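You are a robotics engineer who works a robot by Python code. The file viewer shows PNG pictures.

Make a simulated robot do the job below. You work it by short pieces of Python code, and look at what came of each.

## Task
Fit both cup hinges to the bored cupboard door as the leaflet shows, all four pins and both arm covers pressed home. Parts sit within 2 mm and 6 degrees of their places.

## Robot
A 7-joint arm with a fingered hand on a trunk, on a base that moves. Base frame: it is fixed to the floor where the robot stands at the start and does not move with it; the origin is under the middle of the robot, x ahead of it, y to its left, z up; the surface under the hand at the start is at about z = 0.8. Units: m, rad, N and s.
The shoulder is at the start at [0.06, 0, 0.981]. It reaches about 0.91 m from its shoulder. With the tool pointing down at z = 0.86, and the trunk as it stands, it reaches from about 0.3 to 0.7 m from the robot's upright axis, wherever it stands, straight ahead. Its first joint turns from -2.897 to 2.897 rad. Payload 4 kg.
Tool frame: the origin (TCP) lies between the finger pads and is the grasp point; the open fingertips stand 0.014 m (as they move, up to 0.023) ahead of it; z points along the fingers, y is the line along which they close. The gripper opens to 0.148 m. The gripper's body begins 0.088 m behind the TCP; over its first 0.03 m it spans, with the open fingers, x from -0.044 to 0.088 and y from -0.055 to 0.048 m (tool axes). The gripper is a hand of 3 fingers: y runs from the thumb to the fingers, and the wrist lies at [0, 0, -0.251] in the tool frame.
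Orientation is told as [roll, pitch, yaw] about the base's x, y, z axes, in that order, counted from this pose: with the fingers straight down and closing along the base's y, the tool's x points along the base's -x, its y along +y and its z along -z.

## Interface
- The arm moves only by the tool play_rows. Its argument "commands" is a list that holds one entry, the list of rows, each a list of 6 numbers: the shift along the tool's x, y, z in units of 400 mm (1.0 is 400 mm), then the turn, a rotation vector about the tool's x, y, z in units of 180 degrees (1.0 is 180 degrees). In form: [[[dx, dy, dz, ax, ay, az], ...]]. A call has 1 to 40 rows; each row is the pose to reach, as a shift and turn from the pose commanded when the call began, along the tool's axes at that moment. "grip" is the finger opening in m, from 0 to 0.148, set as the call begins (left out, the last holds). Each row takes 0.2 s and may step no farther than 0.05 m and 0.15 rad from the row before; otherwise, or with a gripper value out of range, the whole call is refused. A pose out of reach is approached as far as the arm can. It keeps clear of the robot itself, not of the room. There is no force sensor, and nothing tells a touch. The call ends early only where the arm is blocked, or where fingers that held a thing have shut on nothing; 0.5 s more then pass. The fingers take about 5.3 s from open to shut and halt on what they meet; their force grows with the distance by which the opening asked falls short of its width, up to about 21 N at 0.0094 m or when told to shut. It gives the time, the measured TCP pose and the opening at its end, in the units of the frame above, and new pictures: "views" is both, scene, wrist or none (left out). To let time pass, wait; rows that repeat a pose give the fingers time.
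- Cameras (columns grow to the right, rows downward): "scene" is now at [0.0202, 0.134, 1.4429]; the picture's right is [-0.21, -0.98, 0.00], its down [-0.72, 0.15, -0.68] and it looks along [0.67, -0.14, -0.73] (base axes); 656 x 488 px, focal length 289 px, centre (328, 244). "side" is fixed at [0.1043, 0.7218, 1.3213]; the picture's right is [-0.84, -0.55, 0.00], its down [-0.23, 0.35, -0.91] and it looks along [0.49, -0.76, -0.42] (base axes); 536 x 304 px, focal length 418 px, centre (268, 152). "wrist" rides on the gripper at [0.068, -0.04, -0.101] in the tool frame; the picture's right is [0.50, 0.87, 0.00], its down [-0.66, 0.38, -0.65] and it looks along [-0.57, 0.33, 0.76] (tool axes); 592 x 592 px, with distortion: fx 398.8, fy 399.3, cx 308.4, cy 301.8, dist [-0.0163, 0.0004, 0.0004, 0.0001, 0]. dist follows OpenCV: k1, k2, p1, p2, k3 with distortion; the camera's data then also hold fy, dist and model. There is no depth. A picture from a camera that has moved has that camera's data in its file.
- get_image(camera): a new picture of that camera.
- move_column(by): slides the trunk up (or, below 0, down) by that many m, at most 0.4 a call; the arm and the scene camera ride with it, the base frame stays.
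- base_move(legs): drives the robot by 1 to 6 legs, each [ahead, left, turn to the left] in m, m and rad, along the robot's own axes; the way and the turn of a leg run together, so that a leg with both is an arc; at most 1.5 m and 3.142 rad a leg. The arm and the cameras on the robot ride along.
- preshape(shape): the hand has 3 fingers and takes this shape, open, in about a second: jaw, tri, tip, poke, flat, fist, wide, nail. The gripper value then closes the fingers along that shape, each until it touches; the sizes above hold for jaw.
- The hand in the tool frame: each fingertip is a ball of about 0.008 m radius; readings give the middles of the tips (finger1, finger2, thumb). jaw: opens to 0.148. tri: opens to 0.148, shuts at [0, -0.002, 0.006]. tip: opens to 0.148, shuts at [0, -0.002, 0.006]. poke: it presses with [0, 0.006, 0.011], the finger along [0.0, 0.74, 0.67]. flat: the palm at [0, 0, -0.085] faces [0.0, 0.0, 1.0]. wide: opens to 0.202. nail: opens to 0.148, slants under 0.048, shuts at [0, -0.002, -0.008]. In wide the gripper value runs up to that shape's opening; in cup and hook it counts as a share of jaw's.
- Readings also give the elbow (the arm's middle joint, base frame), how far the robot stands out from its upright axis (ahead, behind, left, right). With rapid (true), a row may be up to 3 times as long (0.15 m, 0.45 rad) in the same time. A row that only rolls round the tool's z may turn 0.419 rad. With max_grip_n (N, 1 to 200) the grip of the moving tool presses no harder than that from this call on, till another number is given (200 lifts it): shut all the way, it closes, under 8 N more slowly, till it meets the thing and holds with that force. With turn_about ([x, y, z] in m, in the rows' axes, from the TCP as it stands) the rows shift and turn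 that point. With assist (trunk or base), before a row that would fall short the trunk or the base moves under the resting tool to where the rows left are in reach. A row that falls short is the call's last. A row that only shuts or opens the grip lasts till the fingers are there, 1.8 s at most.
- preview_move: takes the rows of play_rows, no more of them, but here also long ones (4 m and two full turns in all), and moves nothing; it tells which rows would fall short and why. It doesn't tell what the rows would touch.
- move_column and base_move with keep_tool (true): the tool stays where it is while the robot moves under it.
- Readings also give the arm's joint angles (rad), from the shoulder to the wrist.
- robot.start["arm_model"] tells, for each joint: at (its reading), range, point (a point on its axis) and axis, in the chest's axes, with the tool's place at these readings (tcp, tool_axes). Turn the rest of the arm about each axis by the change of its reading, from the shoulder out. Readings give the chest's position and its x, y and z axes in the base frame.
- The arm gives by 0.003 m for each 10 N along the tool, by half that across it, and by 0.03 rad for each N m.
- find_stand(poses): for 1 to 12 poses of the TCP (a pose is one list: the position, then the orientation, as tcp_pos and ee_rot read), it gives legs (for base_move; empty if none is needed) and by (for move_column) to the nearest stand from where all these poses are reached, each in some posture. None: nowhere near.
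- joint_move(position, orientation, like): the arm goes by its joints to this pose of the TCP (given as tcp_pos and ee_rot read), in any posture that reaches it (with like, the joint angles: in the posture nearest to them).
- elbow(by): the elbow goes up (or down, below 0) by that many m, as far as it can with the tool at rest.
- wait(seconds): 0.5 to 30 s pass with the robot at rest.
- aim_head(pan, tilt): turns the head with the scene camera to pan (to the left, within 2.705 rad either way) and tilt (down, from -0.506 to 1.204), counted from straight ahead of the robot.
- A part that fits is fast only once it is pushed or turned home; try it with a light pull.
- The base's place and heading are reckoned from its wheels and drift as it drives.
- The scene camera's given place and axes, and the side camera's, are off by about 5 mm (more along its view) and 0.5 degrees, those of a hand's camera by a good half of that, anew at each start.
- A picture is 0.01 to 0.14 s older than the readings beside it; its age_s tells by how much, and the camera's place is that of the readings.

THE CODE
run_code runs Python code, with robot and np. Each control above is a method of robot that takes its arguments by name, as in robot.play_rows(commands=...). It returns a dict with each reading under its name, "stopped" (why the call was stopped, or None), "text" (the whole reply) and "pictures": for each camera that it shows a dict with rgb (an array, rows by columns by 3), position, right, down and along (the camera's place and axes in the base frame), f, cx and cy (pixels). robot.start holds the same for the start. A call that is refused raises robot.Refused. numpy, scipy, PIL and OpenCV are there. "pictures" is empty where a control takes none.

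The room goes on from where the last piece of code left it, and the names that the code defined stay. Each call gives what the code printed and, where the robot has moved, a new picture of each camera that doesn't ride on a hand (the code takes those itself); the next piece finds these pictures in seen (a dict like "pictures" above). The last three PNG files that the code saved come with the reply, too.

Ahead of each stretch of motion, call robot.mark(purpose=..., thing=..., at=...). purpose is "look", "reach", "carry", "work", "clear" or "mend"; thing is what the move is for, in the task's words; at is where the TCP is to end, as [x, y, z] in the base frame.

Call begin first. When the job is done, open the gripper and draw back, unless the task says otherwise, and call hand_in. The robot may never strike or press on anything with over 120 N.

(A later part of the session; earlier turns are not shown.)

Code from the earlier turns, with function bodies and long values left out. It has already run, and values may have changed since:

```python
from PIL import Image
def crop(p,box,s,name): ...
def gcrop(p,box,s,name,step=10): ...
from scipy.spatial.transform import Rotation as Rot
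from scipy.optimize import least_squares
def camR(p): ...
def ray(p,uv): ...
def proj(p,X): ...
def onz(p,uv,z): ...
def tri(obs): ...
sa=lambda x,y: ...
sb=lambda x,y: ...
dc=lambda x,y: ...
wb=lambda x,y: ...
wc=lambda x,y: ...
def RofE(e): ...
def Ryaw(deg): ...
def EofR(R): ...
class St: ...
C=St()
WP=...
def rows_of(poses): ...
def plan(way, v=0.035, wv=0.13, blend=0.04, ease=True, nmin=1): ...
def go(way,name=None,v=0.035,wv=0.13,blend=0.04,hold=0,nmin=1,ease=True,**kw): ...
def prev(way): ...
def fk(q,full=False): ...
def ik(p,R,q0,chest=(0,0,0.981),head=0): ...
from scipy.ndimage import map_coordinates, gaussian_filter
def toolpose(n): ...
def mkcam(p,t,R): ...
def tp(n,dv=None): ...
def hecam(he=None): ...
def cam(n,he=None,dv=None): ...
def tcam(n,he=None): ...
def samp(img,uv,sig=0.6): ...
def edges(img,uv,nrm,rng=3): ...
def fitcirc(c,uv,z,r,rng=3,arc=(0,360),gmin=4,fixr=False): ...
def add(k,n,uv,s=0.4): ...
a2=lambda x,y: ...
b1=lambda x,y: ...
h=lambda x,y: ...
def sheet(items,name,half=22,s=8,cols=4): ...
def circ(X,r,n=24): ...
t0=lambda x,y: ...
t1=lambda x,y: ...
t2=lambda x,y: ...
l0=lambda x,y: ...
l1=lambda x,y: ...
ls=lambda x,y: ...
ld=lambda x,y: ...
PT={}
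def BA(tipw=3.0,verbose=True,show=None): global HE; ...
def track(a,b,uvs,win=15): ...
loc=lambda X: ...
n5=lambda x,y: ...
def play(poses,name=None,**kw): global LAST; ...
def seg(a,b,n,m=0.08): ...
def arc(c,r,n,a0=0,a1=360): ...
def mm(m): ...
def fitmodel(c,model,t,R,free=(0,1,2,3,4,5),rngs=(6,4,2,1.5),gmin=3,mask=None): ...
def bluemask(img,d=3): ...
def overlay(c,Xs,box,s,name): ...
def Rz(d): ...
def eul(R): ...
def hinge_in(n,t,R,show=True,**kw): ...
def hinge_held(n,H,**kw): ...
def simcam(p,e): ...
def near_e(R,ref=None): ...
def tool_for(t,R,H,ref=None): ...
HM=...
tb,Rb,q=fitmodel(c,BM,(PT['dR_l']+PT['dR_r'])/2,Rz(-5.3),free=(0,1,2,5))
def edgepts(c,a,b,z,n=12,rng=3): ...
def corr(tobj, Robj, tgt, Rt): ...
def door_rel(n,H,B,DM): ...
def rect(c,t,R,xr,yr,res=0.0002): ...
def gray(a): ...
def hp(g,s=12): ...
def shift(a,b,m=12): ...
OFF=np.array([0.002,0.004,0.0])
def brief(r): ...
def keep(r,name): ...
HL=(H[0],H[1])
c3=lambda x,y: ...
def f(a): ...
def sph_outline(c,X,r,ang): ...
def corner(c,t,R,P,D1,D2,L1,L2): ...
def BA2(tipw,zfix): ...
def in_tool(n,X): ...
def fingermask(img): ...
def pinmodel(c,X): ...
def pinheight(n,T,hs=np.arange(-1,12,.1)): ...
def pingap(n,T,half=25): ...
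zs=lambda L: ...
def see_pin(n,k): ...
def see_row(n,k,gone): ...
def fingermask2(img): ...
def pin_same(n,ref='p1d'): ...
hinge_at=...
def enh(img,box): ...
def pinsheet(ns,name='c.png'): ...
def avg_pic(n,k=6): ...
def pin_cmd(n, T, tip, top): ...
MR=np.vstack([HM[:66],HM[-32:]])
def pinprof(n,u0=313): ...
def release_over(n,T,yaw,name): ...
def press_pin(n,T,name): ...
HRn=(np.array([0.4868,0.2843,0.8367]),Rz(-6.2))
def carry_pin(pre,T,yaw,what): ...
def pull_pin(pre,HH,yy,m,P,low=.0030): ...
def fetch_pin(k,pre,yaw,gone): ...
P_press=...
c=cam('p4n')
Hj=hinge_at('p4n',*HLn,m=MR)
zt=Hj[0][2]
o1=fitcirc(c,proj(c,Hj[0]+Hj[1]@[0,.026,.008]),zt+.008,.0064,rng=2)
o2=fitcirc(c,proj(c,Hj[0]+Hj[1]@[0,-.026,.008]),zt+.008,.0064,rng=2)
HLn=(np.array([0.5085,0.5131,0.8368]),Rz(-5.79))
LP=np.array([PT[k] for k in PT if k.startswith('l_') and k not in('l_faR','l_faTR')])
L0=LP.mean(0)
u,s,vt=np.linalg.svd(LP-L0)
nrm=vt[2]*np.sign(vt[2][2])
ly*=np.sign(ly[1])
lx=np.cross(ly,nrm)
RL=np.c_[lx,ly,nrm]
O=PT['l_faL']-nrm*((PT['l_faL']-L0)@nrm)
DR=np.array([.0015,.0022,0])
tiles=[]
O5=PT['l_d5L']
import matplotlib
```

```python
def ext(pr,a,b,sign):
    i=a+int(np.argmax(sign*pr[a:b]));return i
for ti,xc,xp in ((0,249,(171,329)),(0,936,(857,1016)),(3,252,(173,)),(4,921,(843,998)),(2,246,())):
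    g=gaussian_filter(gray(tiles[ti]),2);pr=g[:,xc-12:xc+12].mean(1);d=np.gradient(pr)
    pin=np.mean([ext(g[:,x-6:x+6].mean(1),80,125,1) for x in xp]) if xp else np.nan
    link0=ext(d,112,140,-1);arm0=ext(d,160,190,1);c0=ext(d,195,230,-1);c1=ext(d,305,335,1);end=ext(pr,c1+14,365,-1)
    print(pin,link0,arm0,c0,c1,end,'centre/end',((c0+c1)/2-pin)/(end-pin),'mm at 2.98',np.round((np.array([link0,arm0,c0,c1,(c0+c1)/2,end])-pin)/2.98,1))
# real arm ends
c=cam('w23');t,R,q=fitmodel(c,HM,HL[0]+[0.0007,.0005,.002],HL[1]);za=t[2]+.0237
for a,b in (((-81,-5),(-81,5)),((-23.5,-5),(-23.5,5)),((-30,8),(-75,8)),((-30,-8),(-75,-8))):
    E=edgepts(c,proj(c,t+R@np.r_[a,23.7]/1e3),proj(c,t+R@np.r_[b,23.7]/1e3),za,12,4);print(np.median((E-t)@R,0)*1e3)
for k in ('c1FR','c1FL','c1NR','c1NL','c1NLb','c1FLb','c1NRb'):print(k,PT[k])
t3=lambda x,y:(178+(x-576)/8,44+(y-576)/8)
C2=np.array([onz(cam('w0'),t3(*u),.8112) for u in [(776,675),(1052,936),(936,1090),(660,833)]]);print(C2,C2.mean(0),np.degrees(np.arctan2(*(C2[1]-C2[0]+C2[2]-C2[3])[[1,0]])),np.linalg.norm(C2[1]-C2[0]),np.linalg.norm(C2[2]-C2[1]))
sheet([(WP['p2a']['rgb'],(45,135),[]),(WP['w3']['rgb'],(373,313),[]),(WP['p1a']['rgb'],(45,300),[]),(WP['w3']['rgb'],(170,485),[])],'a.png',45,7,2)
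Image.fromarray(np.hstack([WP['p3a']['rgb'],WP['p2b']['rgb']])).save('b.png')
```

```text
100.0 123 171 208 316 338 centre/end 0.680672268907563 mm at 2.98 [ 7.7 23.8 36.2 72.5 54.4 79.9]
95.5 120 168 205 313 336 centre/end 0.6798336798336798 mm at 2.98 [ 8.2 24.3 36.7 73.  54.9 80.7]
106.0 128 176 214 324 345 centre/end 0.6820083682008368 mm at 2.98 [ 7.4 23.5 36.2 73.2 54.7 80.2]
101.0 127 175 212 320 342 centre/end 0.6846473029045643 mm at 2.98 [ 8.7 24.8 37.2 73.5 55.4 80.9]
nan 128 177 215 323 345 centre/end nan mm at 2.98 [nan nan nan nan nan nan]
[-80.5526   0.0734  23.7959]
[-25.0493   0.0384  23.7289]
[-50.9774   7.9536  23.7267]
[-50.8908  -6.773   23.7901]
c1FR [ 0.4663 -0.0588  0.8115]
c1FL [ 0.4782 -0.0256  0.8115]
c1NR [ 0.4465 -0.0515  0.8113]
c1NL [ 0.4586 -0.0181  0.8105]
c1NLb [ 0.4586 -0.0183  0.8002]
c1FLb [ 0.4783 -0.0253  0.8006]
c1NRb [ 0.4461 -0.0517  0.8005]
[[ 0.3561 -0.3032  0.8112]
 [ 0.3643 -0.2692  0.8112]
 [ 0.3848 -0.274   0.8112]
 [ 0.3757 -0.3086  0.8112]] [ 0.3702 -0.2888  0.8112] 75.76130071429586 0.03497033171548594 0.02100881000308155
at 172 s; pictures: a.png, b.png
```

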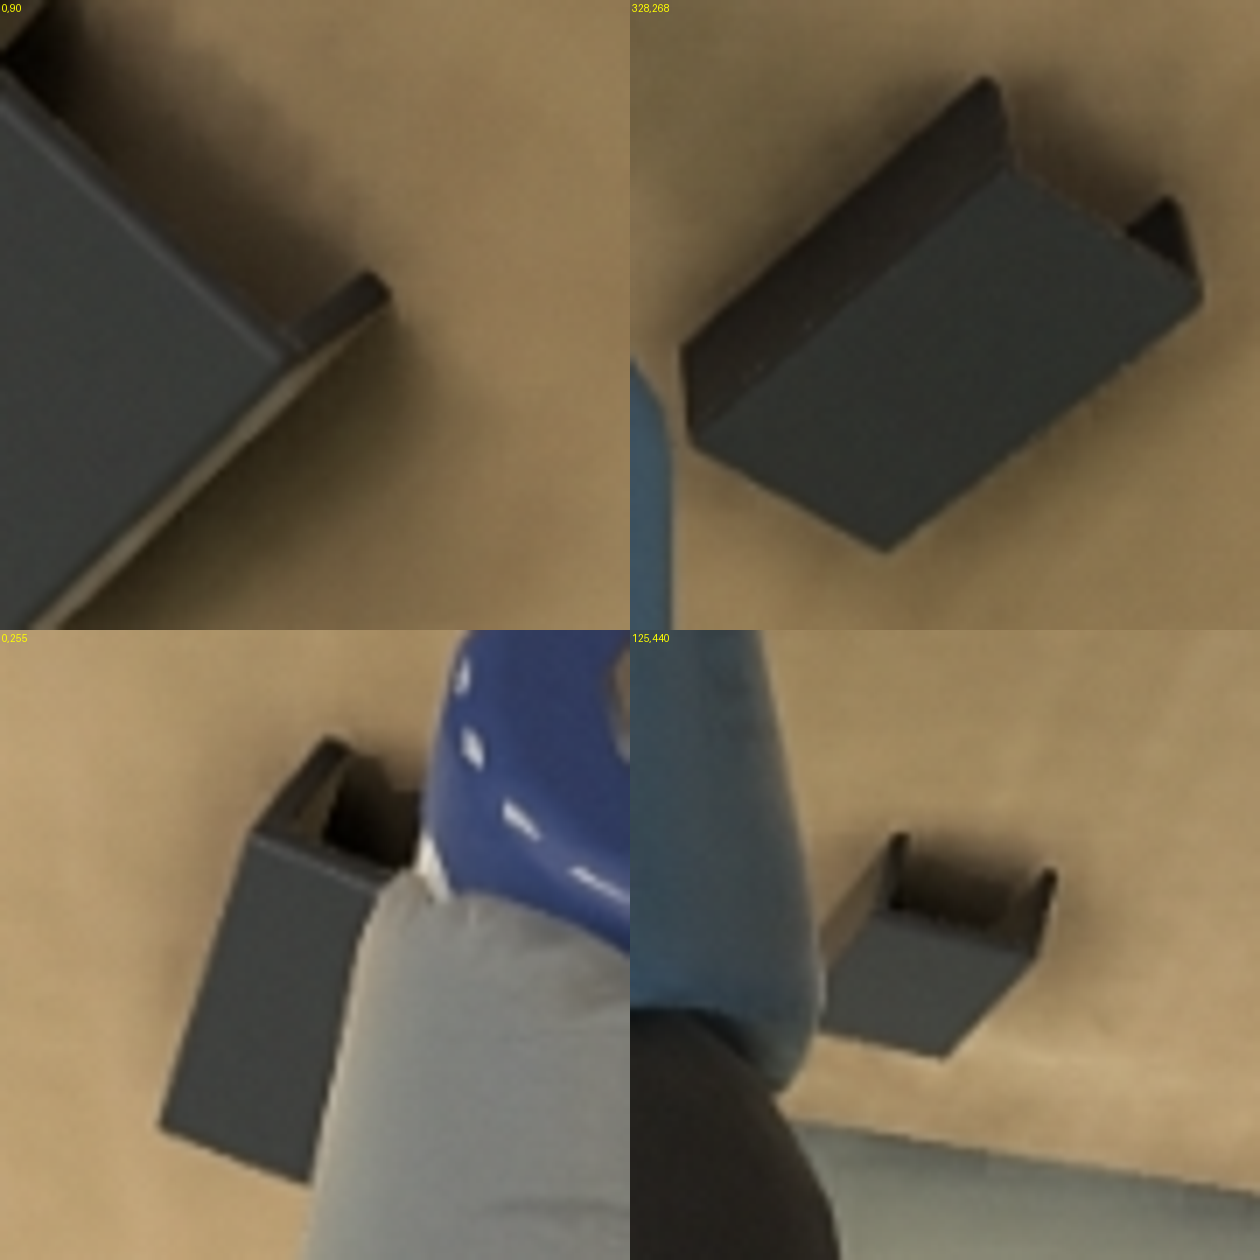

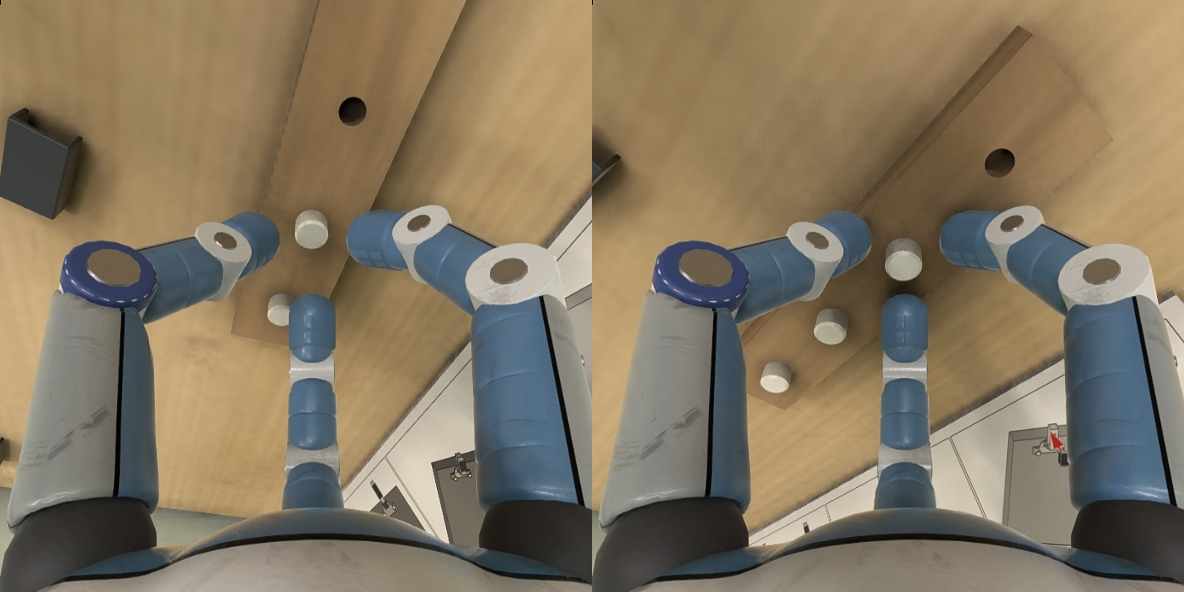

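```python
CV1=(np.array([0.4639,-0.0363,0.8115]),Rz(70.1))
G=CV1[0]+CV1[1]@[0,-.006,0]
robot.mark(purpose='reach',thing='first arm cover',at=[G[0],G[1],0.815])
go([((G[0]+.002,G[1]+.02,0.888),-109.9),((G[0],G[1],0.842),-109.9)],name='c1a',v=0.04,grip=0.048,blend=0.04,hold=1);avg_pic('c1a',5)
crop(WP['c1a'],(200,150,420,330),6,'a.png')
```

```text
t 175.3 tcp [0.4698, -0.043, 0.8433] rot [-0.004, -0.003, -1.911] open 0.0483 stopped None
  cmd [ 0.4695 -0.0383  0.842 ] [   0.     0.  -109.9] err mm [ 2.3 -0.7  1.3] trunk 0.8715
  tips [[0.0281, 0.0161, 0.0061], [-0.0276, 0.0155, 0.0054], [-0.0007, -0.0325, 0.0063]] q [-0.201, 0.264, -0.871, 1.82, 0.216, 1.161, -0.4]
at 175 s; pictures: scene, side, a.png
```

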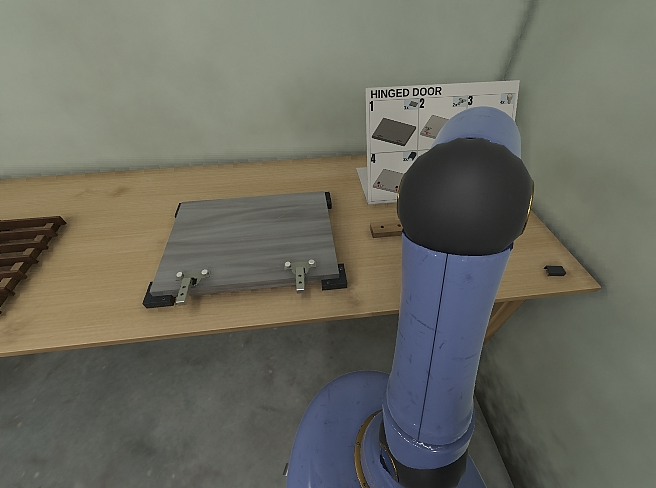

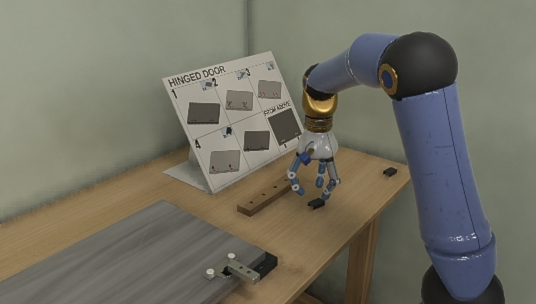

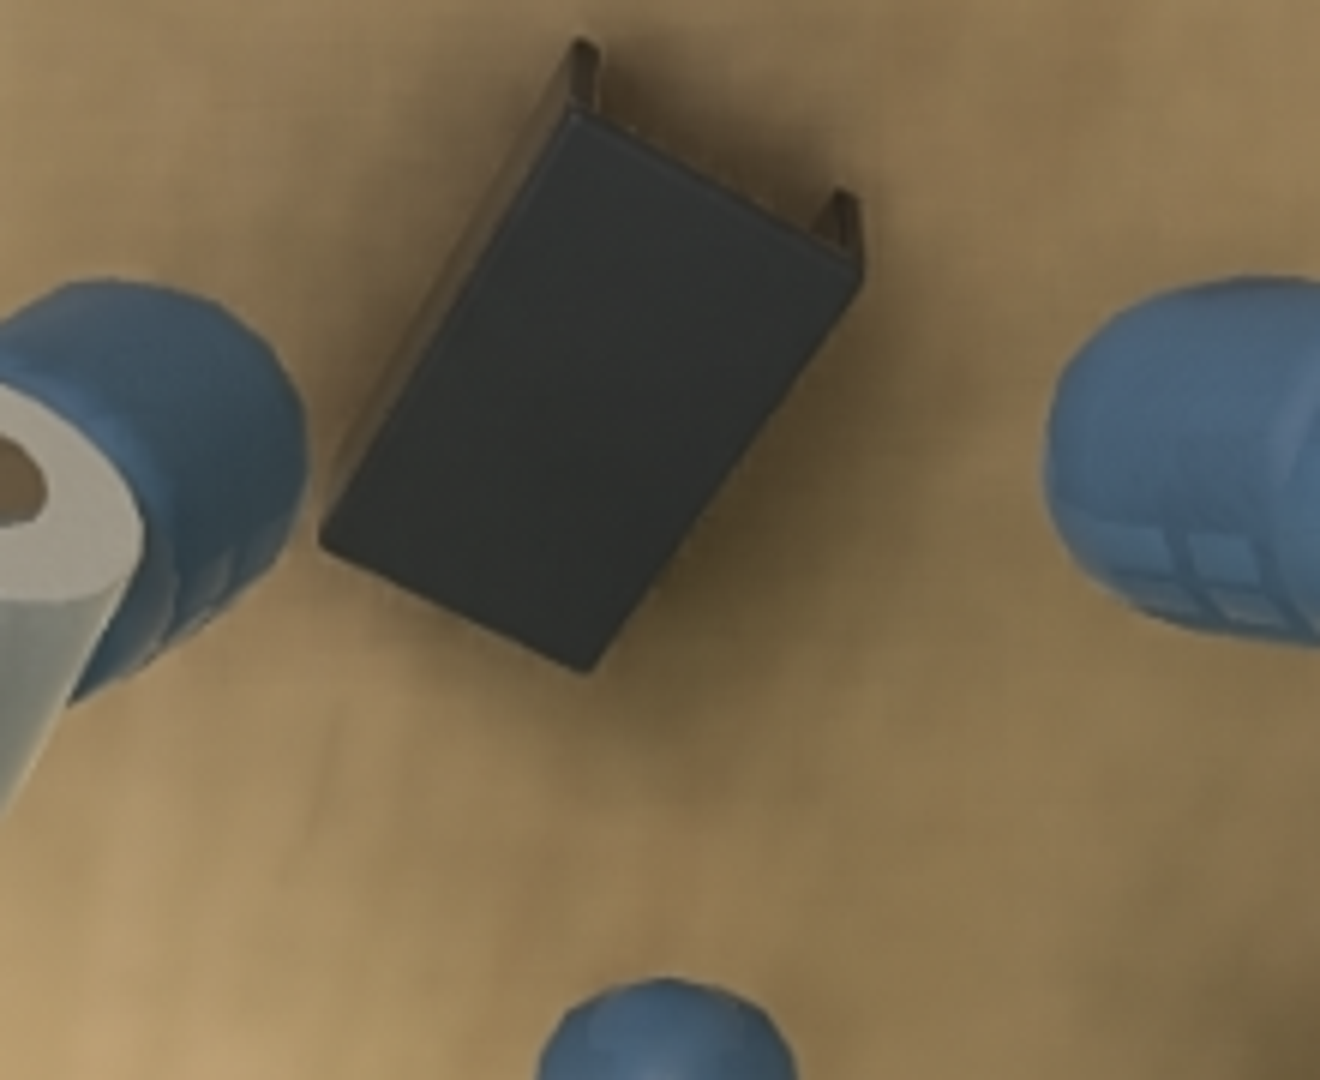

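```python
import inspect
avg_pic('c1a',6)
crop(WP['c1a'],(0,0,592,592),1.6,'a.png')
crop(WP['c1a'],(200,130,400,300),6,'b.png')
s=robot.get_image(camera='scene')['pictures']['scene']; crop(s,(0,0,656,488),1.8,'c.png')
print(CV1)
c=cam('c1a')
for xy in [(572,108),(865,280),(588,677),(316,543)]:
    print(onz(c,(200+xy[0]/6,150+xy[1]/6),0.8115))
for xy in [(577,36),(601,50),(840,187),(861,200)]:
    print(onz(c,(200+xy[0]/6,150+xy[1]/6),0.800))
print(tp('c1a'))
```

```text
(array([ 0.4639, -0.0363,  0.8115]), array([[ 0.3404, -0.9403,  0.    ],
       [ 0.9403,  0.3404,  0.    ],
       [ 0.    ,  0.    ,  1.    ]]))
[ 0.4595 -0.0157  0.8115]
[ 0.4792 -0.0232  0.8115]
[ 0.4672 -0.0562  0.8115]
[ 0.4474 -0.0486  0.8115]
[ 0.4595 -0.0158  0.8   ]
[ 0.4611 -0.0164  0.8   ]
[ 0.4781 -0.0225  0.8   ]
[ 0.4796 -0.0231  0.8   ]
(array([ 0.4701, -0.039 ,  0.8428]), array([[ 0.3367,  0.9416, -0.0027],
       [ 0.9416, -0.3367, -0.0009],
       [-0.0017, -0.0023, -1.    ]]))
at 175 s; pictures: a.png, b.png, c.png
```

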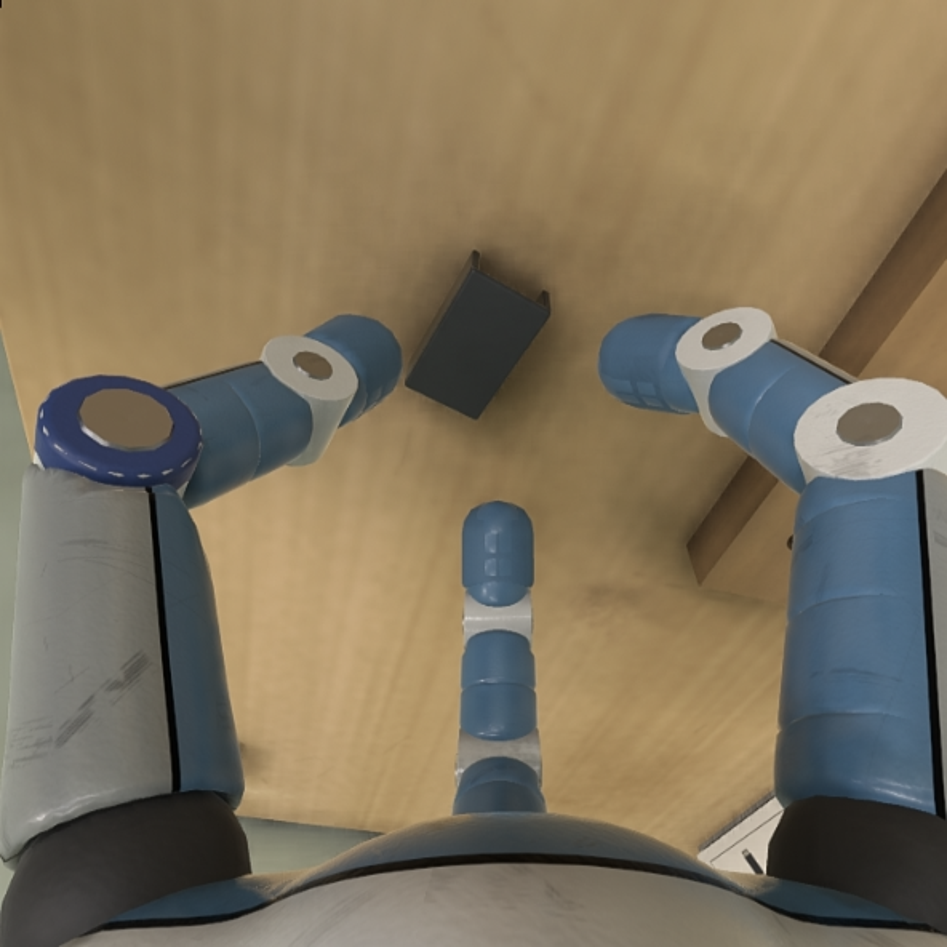

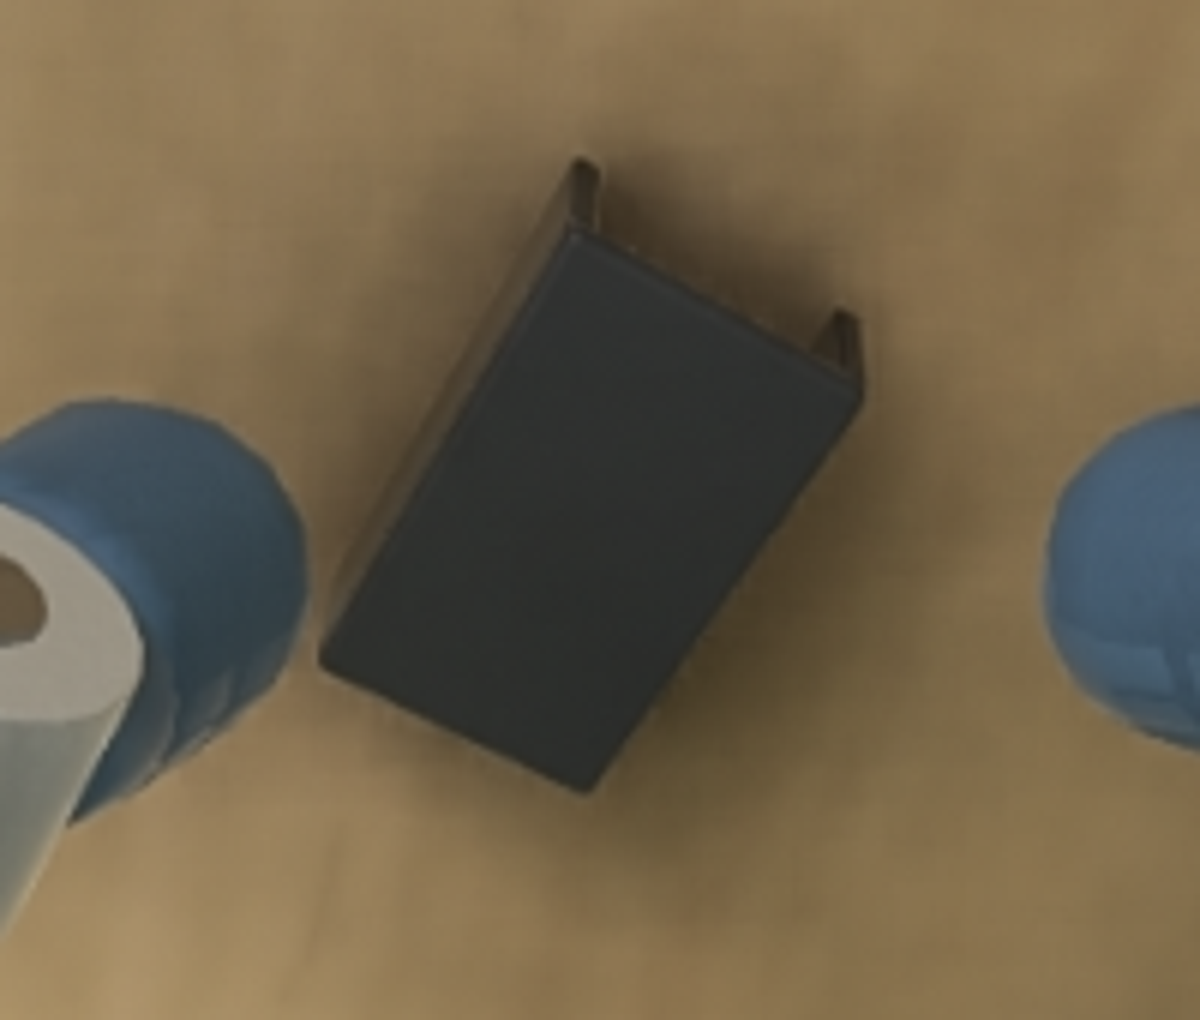

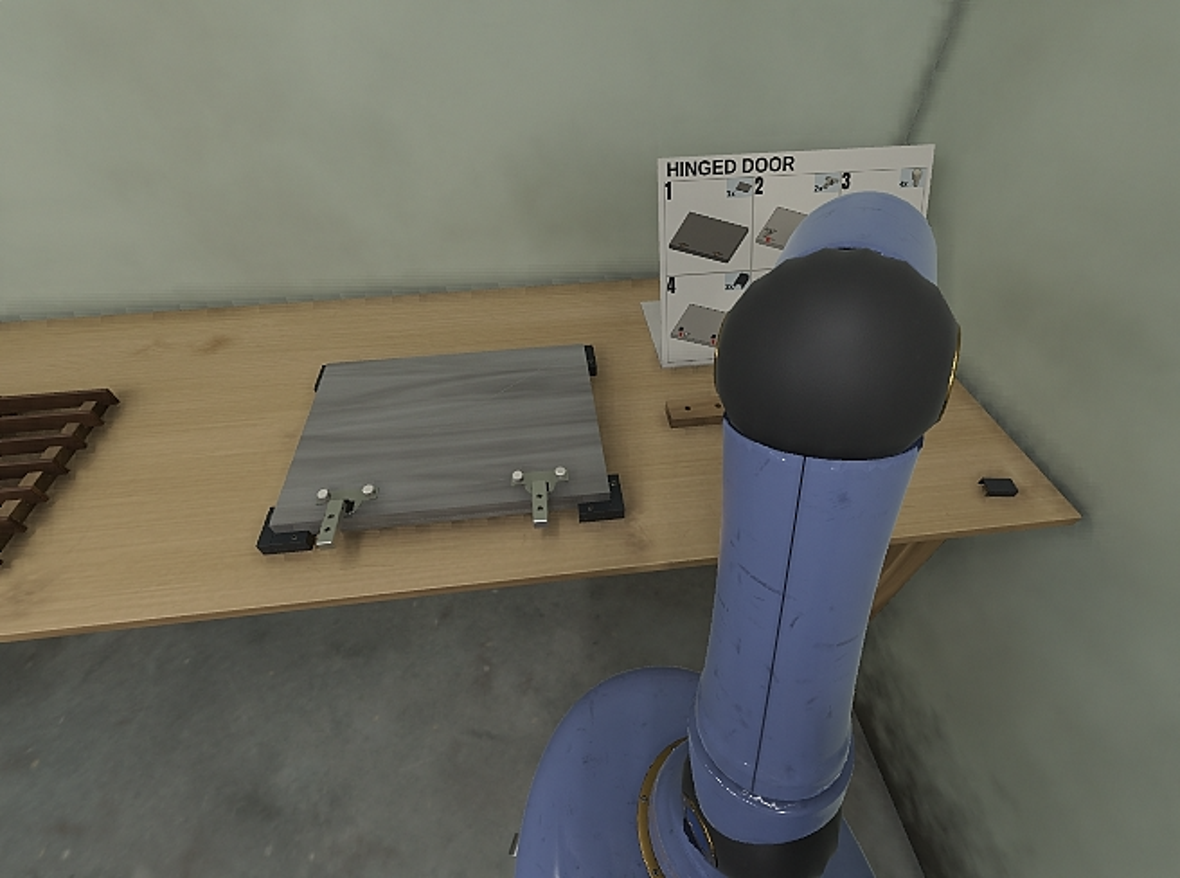

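```python
def covermodel(L=35.1,W=21.1,H=11.3,w=1.8):
    l,h=L/2,W/2
    return mm([seg((-l,-h,0),(-l,h,0),14),seg((-l,h,0),(l,h,0),22),seg((l,-h,0),(l,h,0),10),seg((-l,-h,0),(l,-h,0),22),
               seg((l,h,0),(l,h,-H),6),seg((l,-h,0),(l,-h,-H),6),seg((l,-h+w,-w),(l,-h+w,-H),6),seg((-l,-h,-H),(l,-h,-H),14),seg((l,-h+w,-w),(l,h-w,-w),10)])
CM=covermodel()
c=cam('c1a')
t,R,q=fitmodel(c,CM,(0.4633,-0.0359,0.8115),Rz(69.8),free=(0,1,5),rngs=(2,1.5,1.2),gmin=2,mask=bluemask(c['rgb']));print(t,eul(R),q,in_tool('c1a',t))
overlay(c,[t+CM[:,:3]@R.T],(230,140,370,280),7,'a.png')
CV1=(t,R)
tt,Rt=tp('c1a')
d=t+0.0057*Rt[:,1]-tt; tgt=C.p+d; tgt[2]=0.8152; print(tgt)
robot.mark(purpose='reach',thing='first arm cover',at=[float(x) for x in tgt-OFF])
go([(tgt+[0,0,0.010],-110.1),(tgt,-110.1)],name='c1b',v=0.012,blend=0.005)
avg_pic('c1b',4)
c=cam('c1b')
t,R,q=fitmodel(c,CM,t,R,free=(0,1,2,5),rngs=(5,3,2,1.5,1.2),gmin=2,mask=bluemask(c['rgb']));print(t,eul(R),q,in_tool('c1b',t))
overlay(c,[t+CM[:,:3]@R.T],(190,150,430,370),4.5,'b.png')
```

```text
[ 0.4633 -0.036   0.8115] [ 0.    0.   70.01] (0.24, 93) [ 0.0006 -0.0074  0.0313]
[ 0.468  -0.0373  0.8152]
t 176.6 tcp [0.4666, -0.042, 0.8174] rot [-0.004, -0.005, -1.919] open 0.0483 stopped None
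  cmd [ 0.468  -0.0373  0.8152] [   0.     0.  -110.1] err mm [ 0.6 -0.7  2.2] trunk 0.8715
  tips [[0.0281, 0.0161, 0.0061], [-0.0276, 0.0155, 0.0054], [-0.0007, -0.0325, 0.0063]] q [-0.188, 0.288, -0.855, 1.881, 0.241, 1.082, -0.41]
[ 0.4632 -0.0358  0.8123] [ 0.    0.   70.06] (0.11, 91) [-0.     -0.0055  0.0041]
at 177 s; pictures: scene, side, a.png, b.png
```

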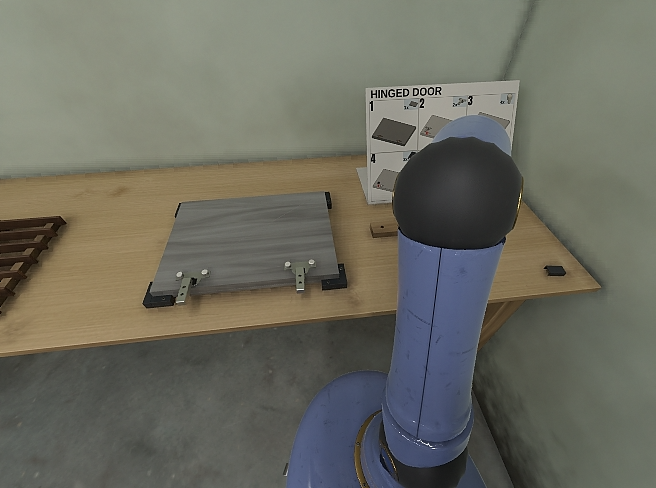

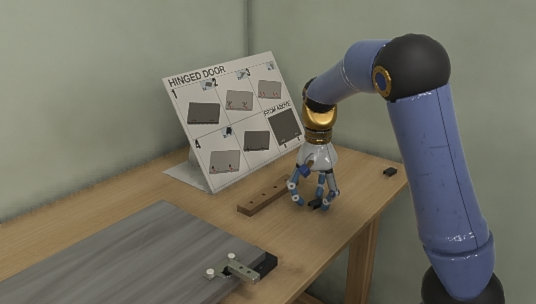

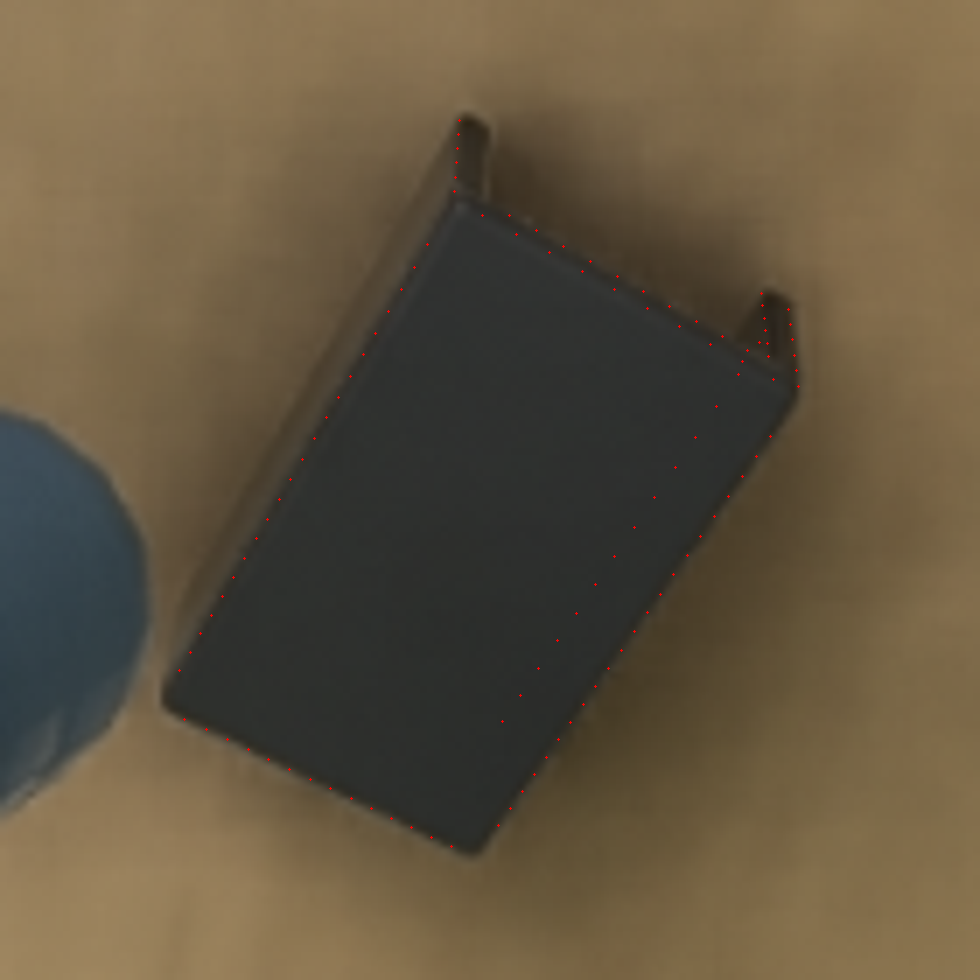

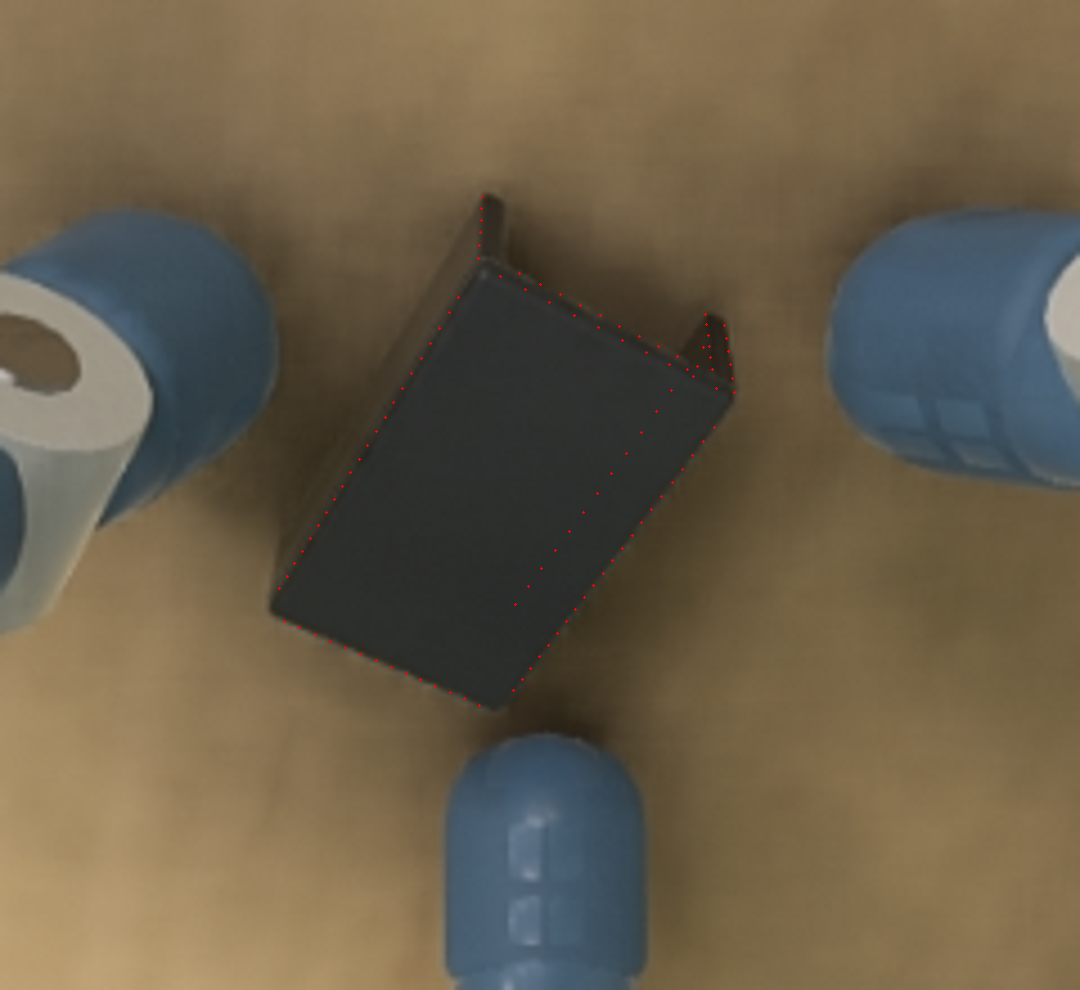

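```python
def covermodel(L=35.1,W=21.1,H=11.3,w=1.8):
    l,h=L/2,W/2
    return mm([seg((-l,-h,0),(-l,h,0),14),seg((-l,h,0),(l,h,0),22),seg((-l,-h,0),(l,-h,0),22),
               seg((l,h,0),(l,h,-H),6),seg((l,-h,0),(l,-h,-H),8),seg((l,h-w,-w),(l,h-w,-H),8),seg((-l,h,-H),(l,h,-H),14),seg((l,-h+w,-w),(l,h-w,-w),10),
               seg((l,h-w,-H),(l,h,-H),3,0.3),seg((l,-h+w,-H),(l,-h,-H),3,0.3)])
CM=covermodel()
def cover_at(n,t,R,free=(0,1,2,3,4,5),rngs=(5,3,2,1.5,1.2),f='b.png',box=(190,150,430,370)):
    c=cam(n)
    t,R,q=fitmodel(c,CM,t,R,free=free,rngs=rngs,gmin=2,mask=bluemask(c['rgb']))
    tt,Rt=tp(n)
    print(n,'cover',t,eul(R),q,'in tool mm',in_tool(n,t)*1e3,eul(np.diag([1,-1,-1.])@Rt.T@R))
    if f: overlay(c,[t+CM[:,:3]@R.T],box,4.5,f)
    return t,R
CV1=cover_at('c1b',t,R)
p=C.p-[0,0,0.0006]
play([(p,C.e)]*6,name='c1c',grip=0.0,max_grip_n=5)
avg_pic('c1c',4)
CV1=cover_at('c1c',*CV1,f='a.png')
```

```text
c1b cover [ 0.4631 -0.0358  0.8123] [-0.82 -0.28 70.35] (0.14, 105) in tool mm [-0.0658 -5.4935  4.0993] [-0.96 -0.42  0.4 ]
t 178.8 tcp [0.4667, -0.0419, 0.8174] rot [-0.003, -0.005, -1.921] open 0.0297 stopped None
  cmd [ 0.468  -0.0373  0.8146] [   0.     0.  -110.1] err mm [ 0.7 -0.6  2.8] trunk 0.8715
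  tips [[0.0184, 0.0127, 0.0046], [-0.0175, 0.0116, 0.0046], [-0.0007, -0.0214, 0.0059]] q [-0.19, 0.288, -0.855, 1.883, 0.241, 1.082, -0.41]
c1c cover [ 0.4644 -0.0339  0.8151] [ 0.71 -8.87 69.79] (0.2, 40) in tool mm [ 2.2744 -5.2577  1.8476] [ 0.55 -9.09 -0.09]
at 179 s; pictures: scene, side, b.png, a.png
```

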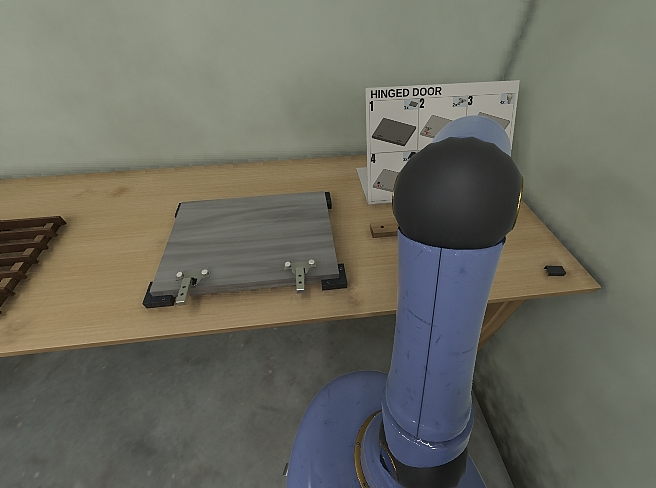

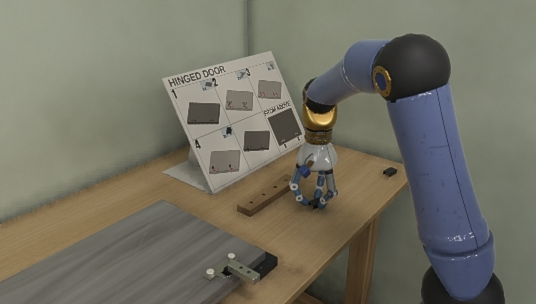

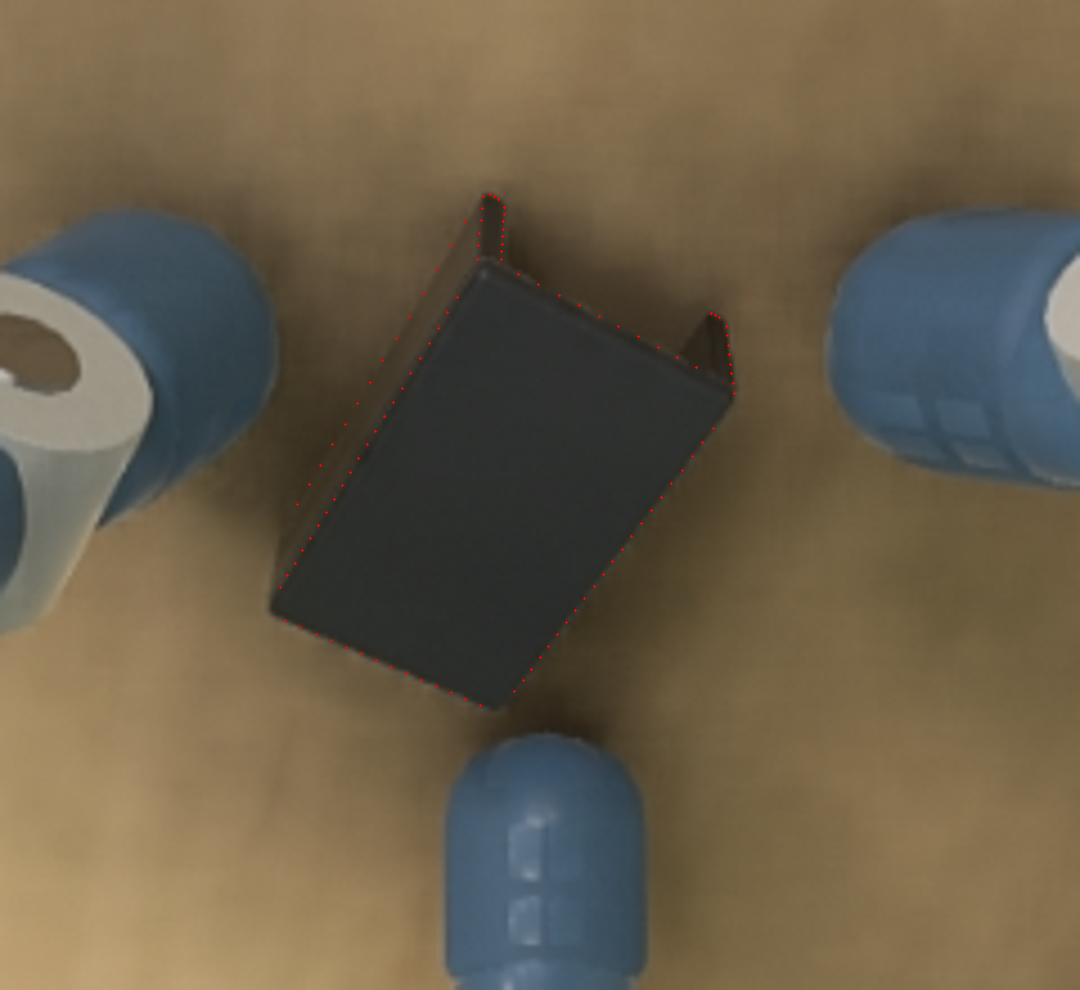

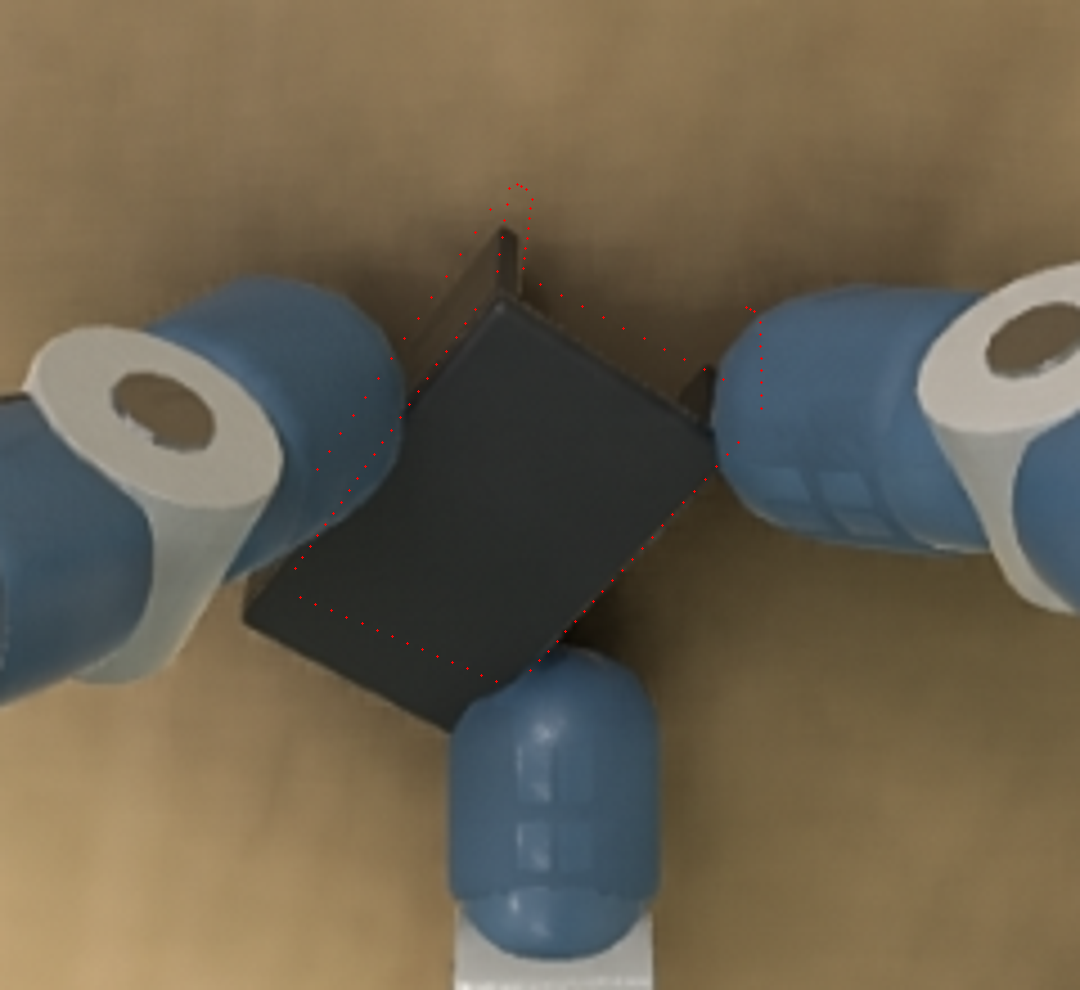

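```python
def pnp(n,pts,uv,t,R):
    c=cam(n);pts=np.array(pts)/1e3;uv=np.array(uv,float)
    f=lambda a:(proj(c,t+a[:3]+pts@(Rot.from_rotvec(a[3:]).as_matrix()@R).T)-uv).ravel()
    s=least_squares(f,np.zeros(6),x_scale=1e-3);print('pnp res',np.round(s.fun,1))
    return t+s.x[:3],Rot.from_rotvec(s.x[3:]).as_matrix()@R
l,h=17.55,10.55
uv=np.array([(503,298),(243,620),(503,228),(460,738),(725,447)])/4.5+[190,150]
t0,R0=pnp('c1c',[(l,h,0),(-l,h,0),(l,h,-11.3),(-l,-h,0),(l,-h,0)],uv,np.array([0.4631,-0.0358,0.8123]),Rz(70))
print(t0,eul(R0))
CV1=cover_at('c1c',t0,R0,rngs=(2,1.5,1.2),f='a.png')
```

```text
pnp res [-0.2 -0.3  0.3 -0.1 -0.4  0.3 -0.4 -0.2  0.6  0.2]
[ 0.4631 -0.0401  0.8105] [-0.4   3.28 63.14]
c1c cover [ 0.4627 -0.0389  0.8129] [ 0.86  0.3  63.24] (0.17, 69) in tool mm [-3.0255 -5.065   4.0064] [ 0.72  0.06 -6.66]
at 179 s; pictures: a.png
```

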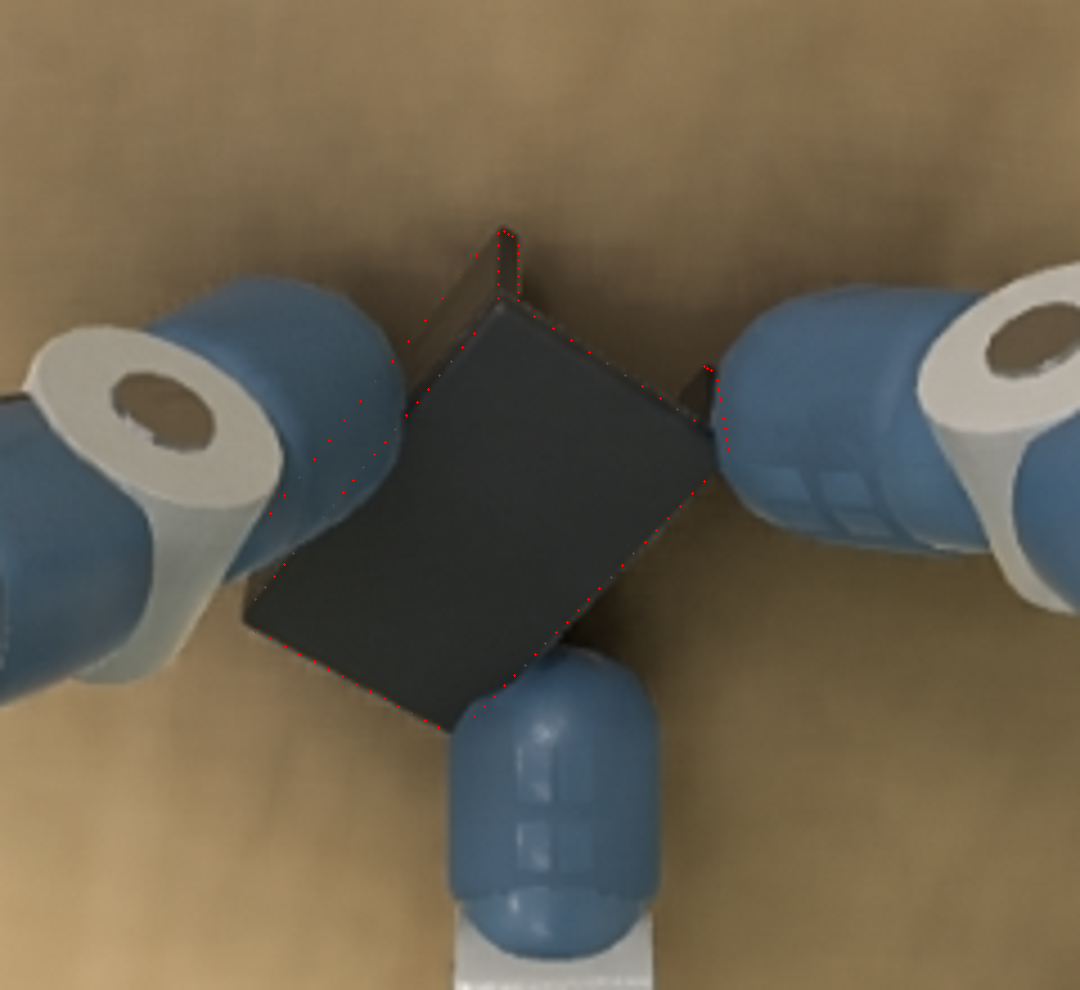

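```python
def covtarget(H,dz=0.0):
    t,R=H; return np.array(t)+R@np.array([-0.0549,0,0.0242+0.0018+dz]),R
tg,Rg=covtarget(HRn);print(tg)
robot.mark(purpose='carry',thing='first arm cover',at=[float(x) for x in tg+[0.003,-0.005,0.004]-OFF])
go([(C.p+[0,0,0.016],None)],name='c1d',v=0.008,ease=False)
avg_pic('c1d',4)
CV1=cover_at('c1d',CV1[0]+[0,0,0.016],CV1[1],rngs=(4,3,2,1.5,1.2),f='a.png')
```

```text
[0.4322 0.2902 0.8627]
t 179.9 tcp [0.4667, -0.0416, 0.8133] rot [-0.008, 0.001, -1.921] open 0.033 stopped None
  cmd [ 0.468  -0.0373  0.8306] [   0.     0.  -110.1] err mm [  0.7  -0.3 -17.3] trunk 0.8731
  tips [[0.018, 0.0129, 0.004], [-0.0168, 0.0106, 0.0038], [-0.0003, -0.0209, 0.0039]] q [-0.175, 0.302, -0.846, 1.881, 0.253, 1.082, -0.424]
numpy/_core/fromnumeric.py:3860: RuntimeWarning: Mean of empty slice.
  return _methods._mean(a, axis=axis, dtype=dtype,
numpy/_core/_methods.py:144: RuntimeWarning: invalid value encountered in scalar divide
  ret = ret.dtype.type(ret / rcount)
c1d cover [ 0.4627 -0.0389  0.8289] [ 0.86  0.3  63.24] (nan, 0) in tool mm [ 59.8067 -43.951   -9.85  ] [ 87.9  -50.68 -57.19]
at 180 s; pictures: scene, side, a.png
```

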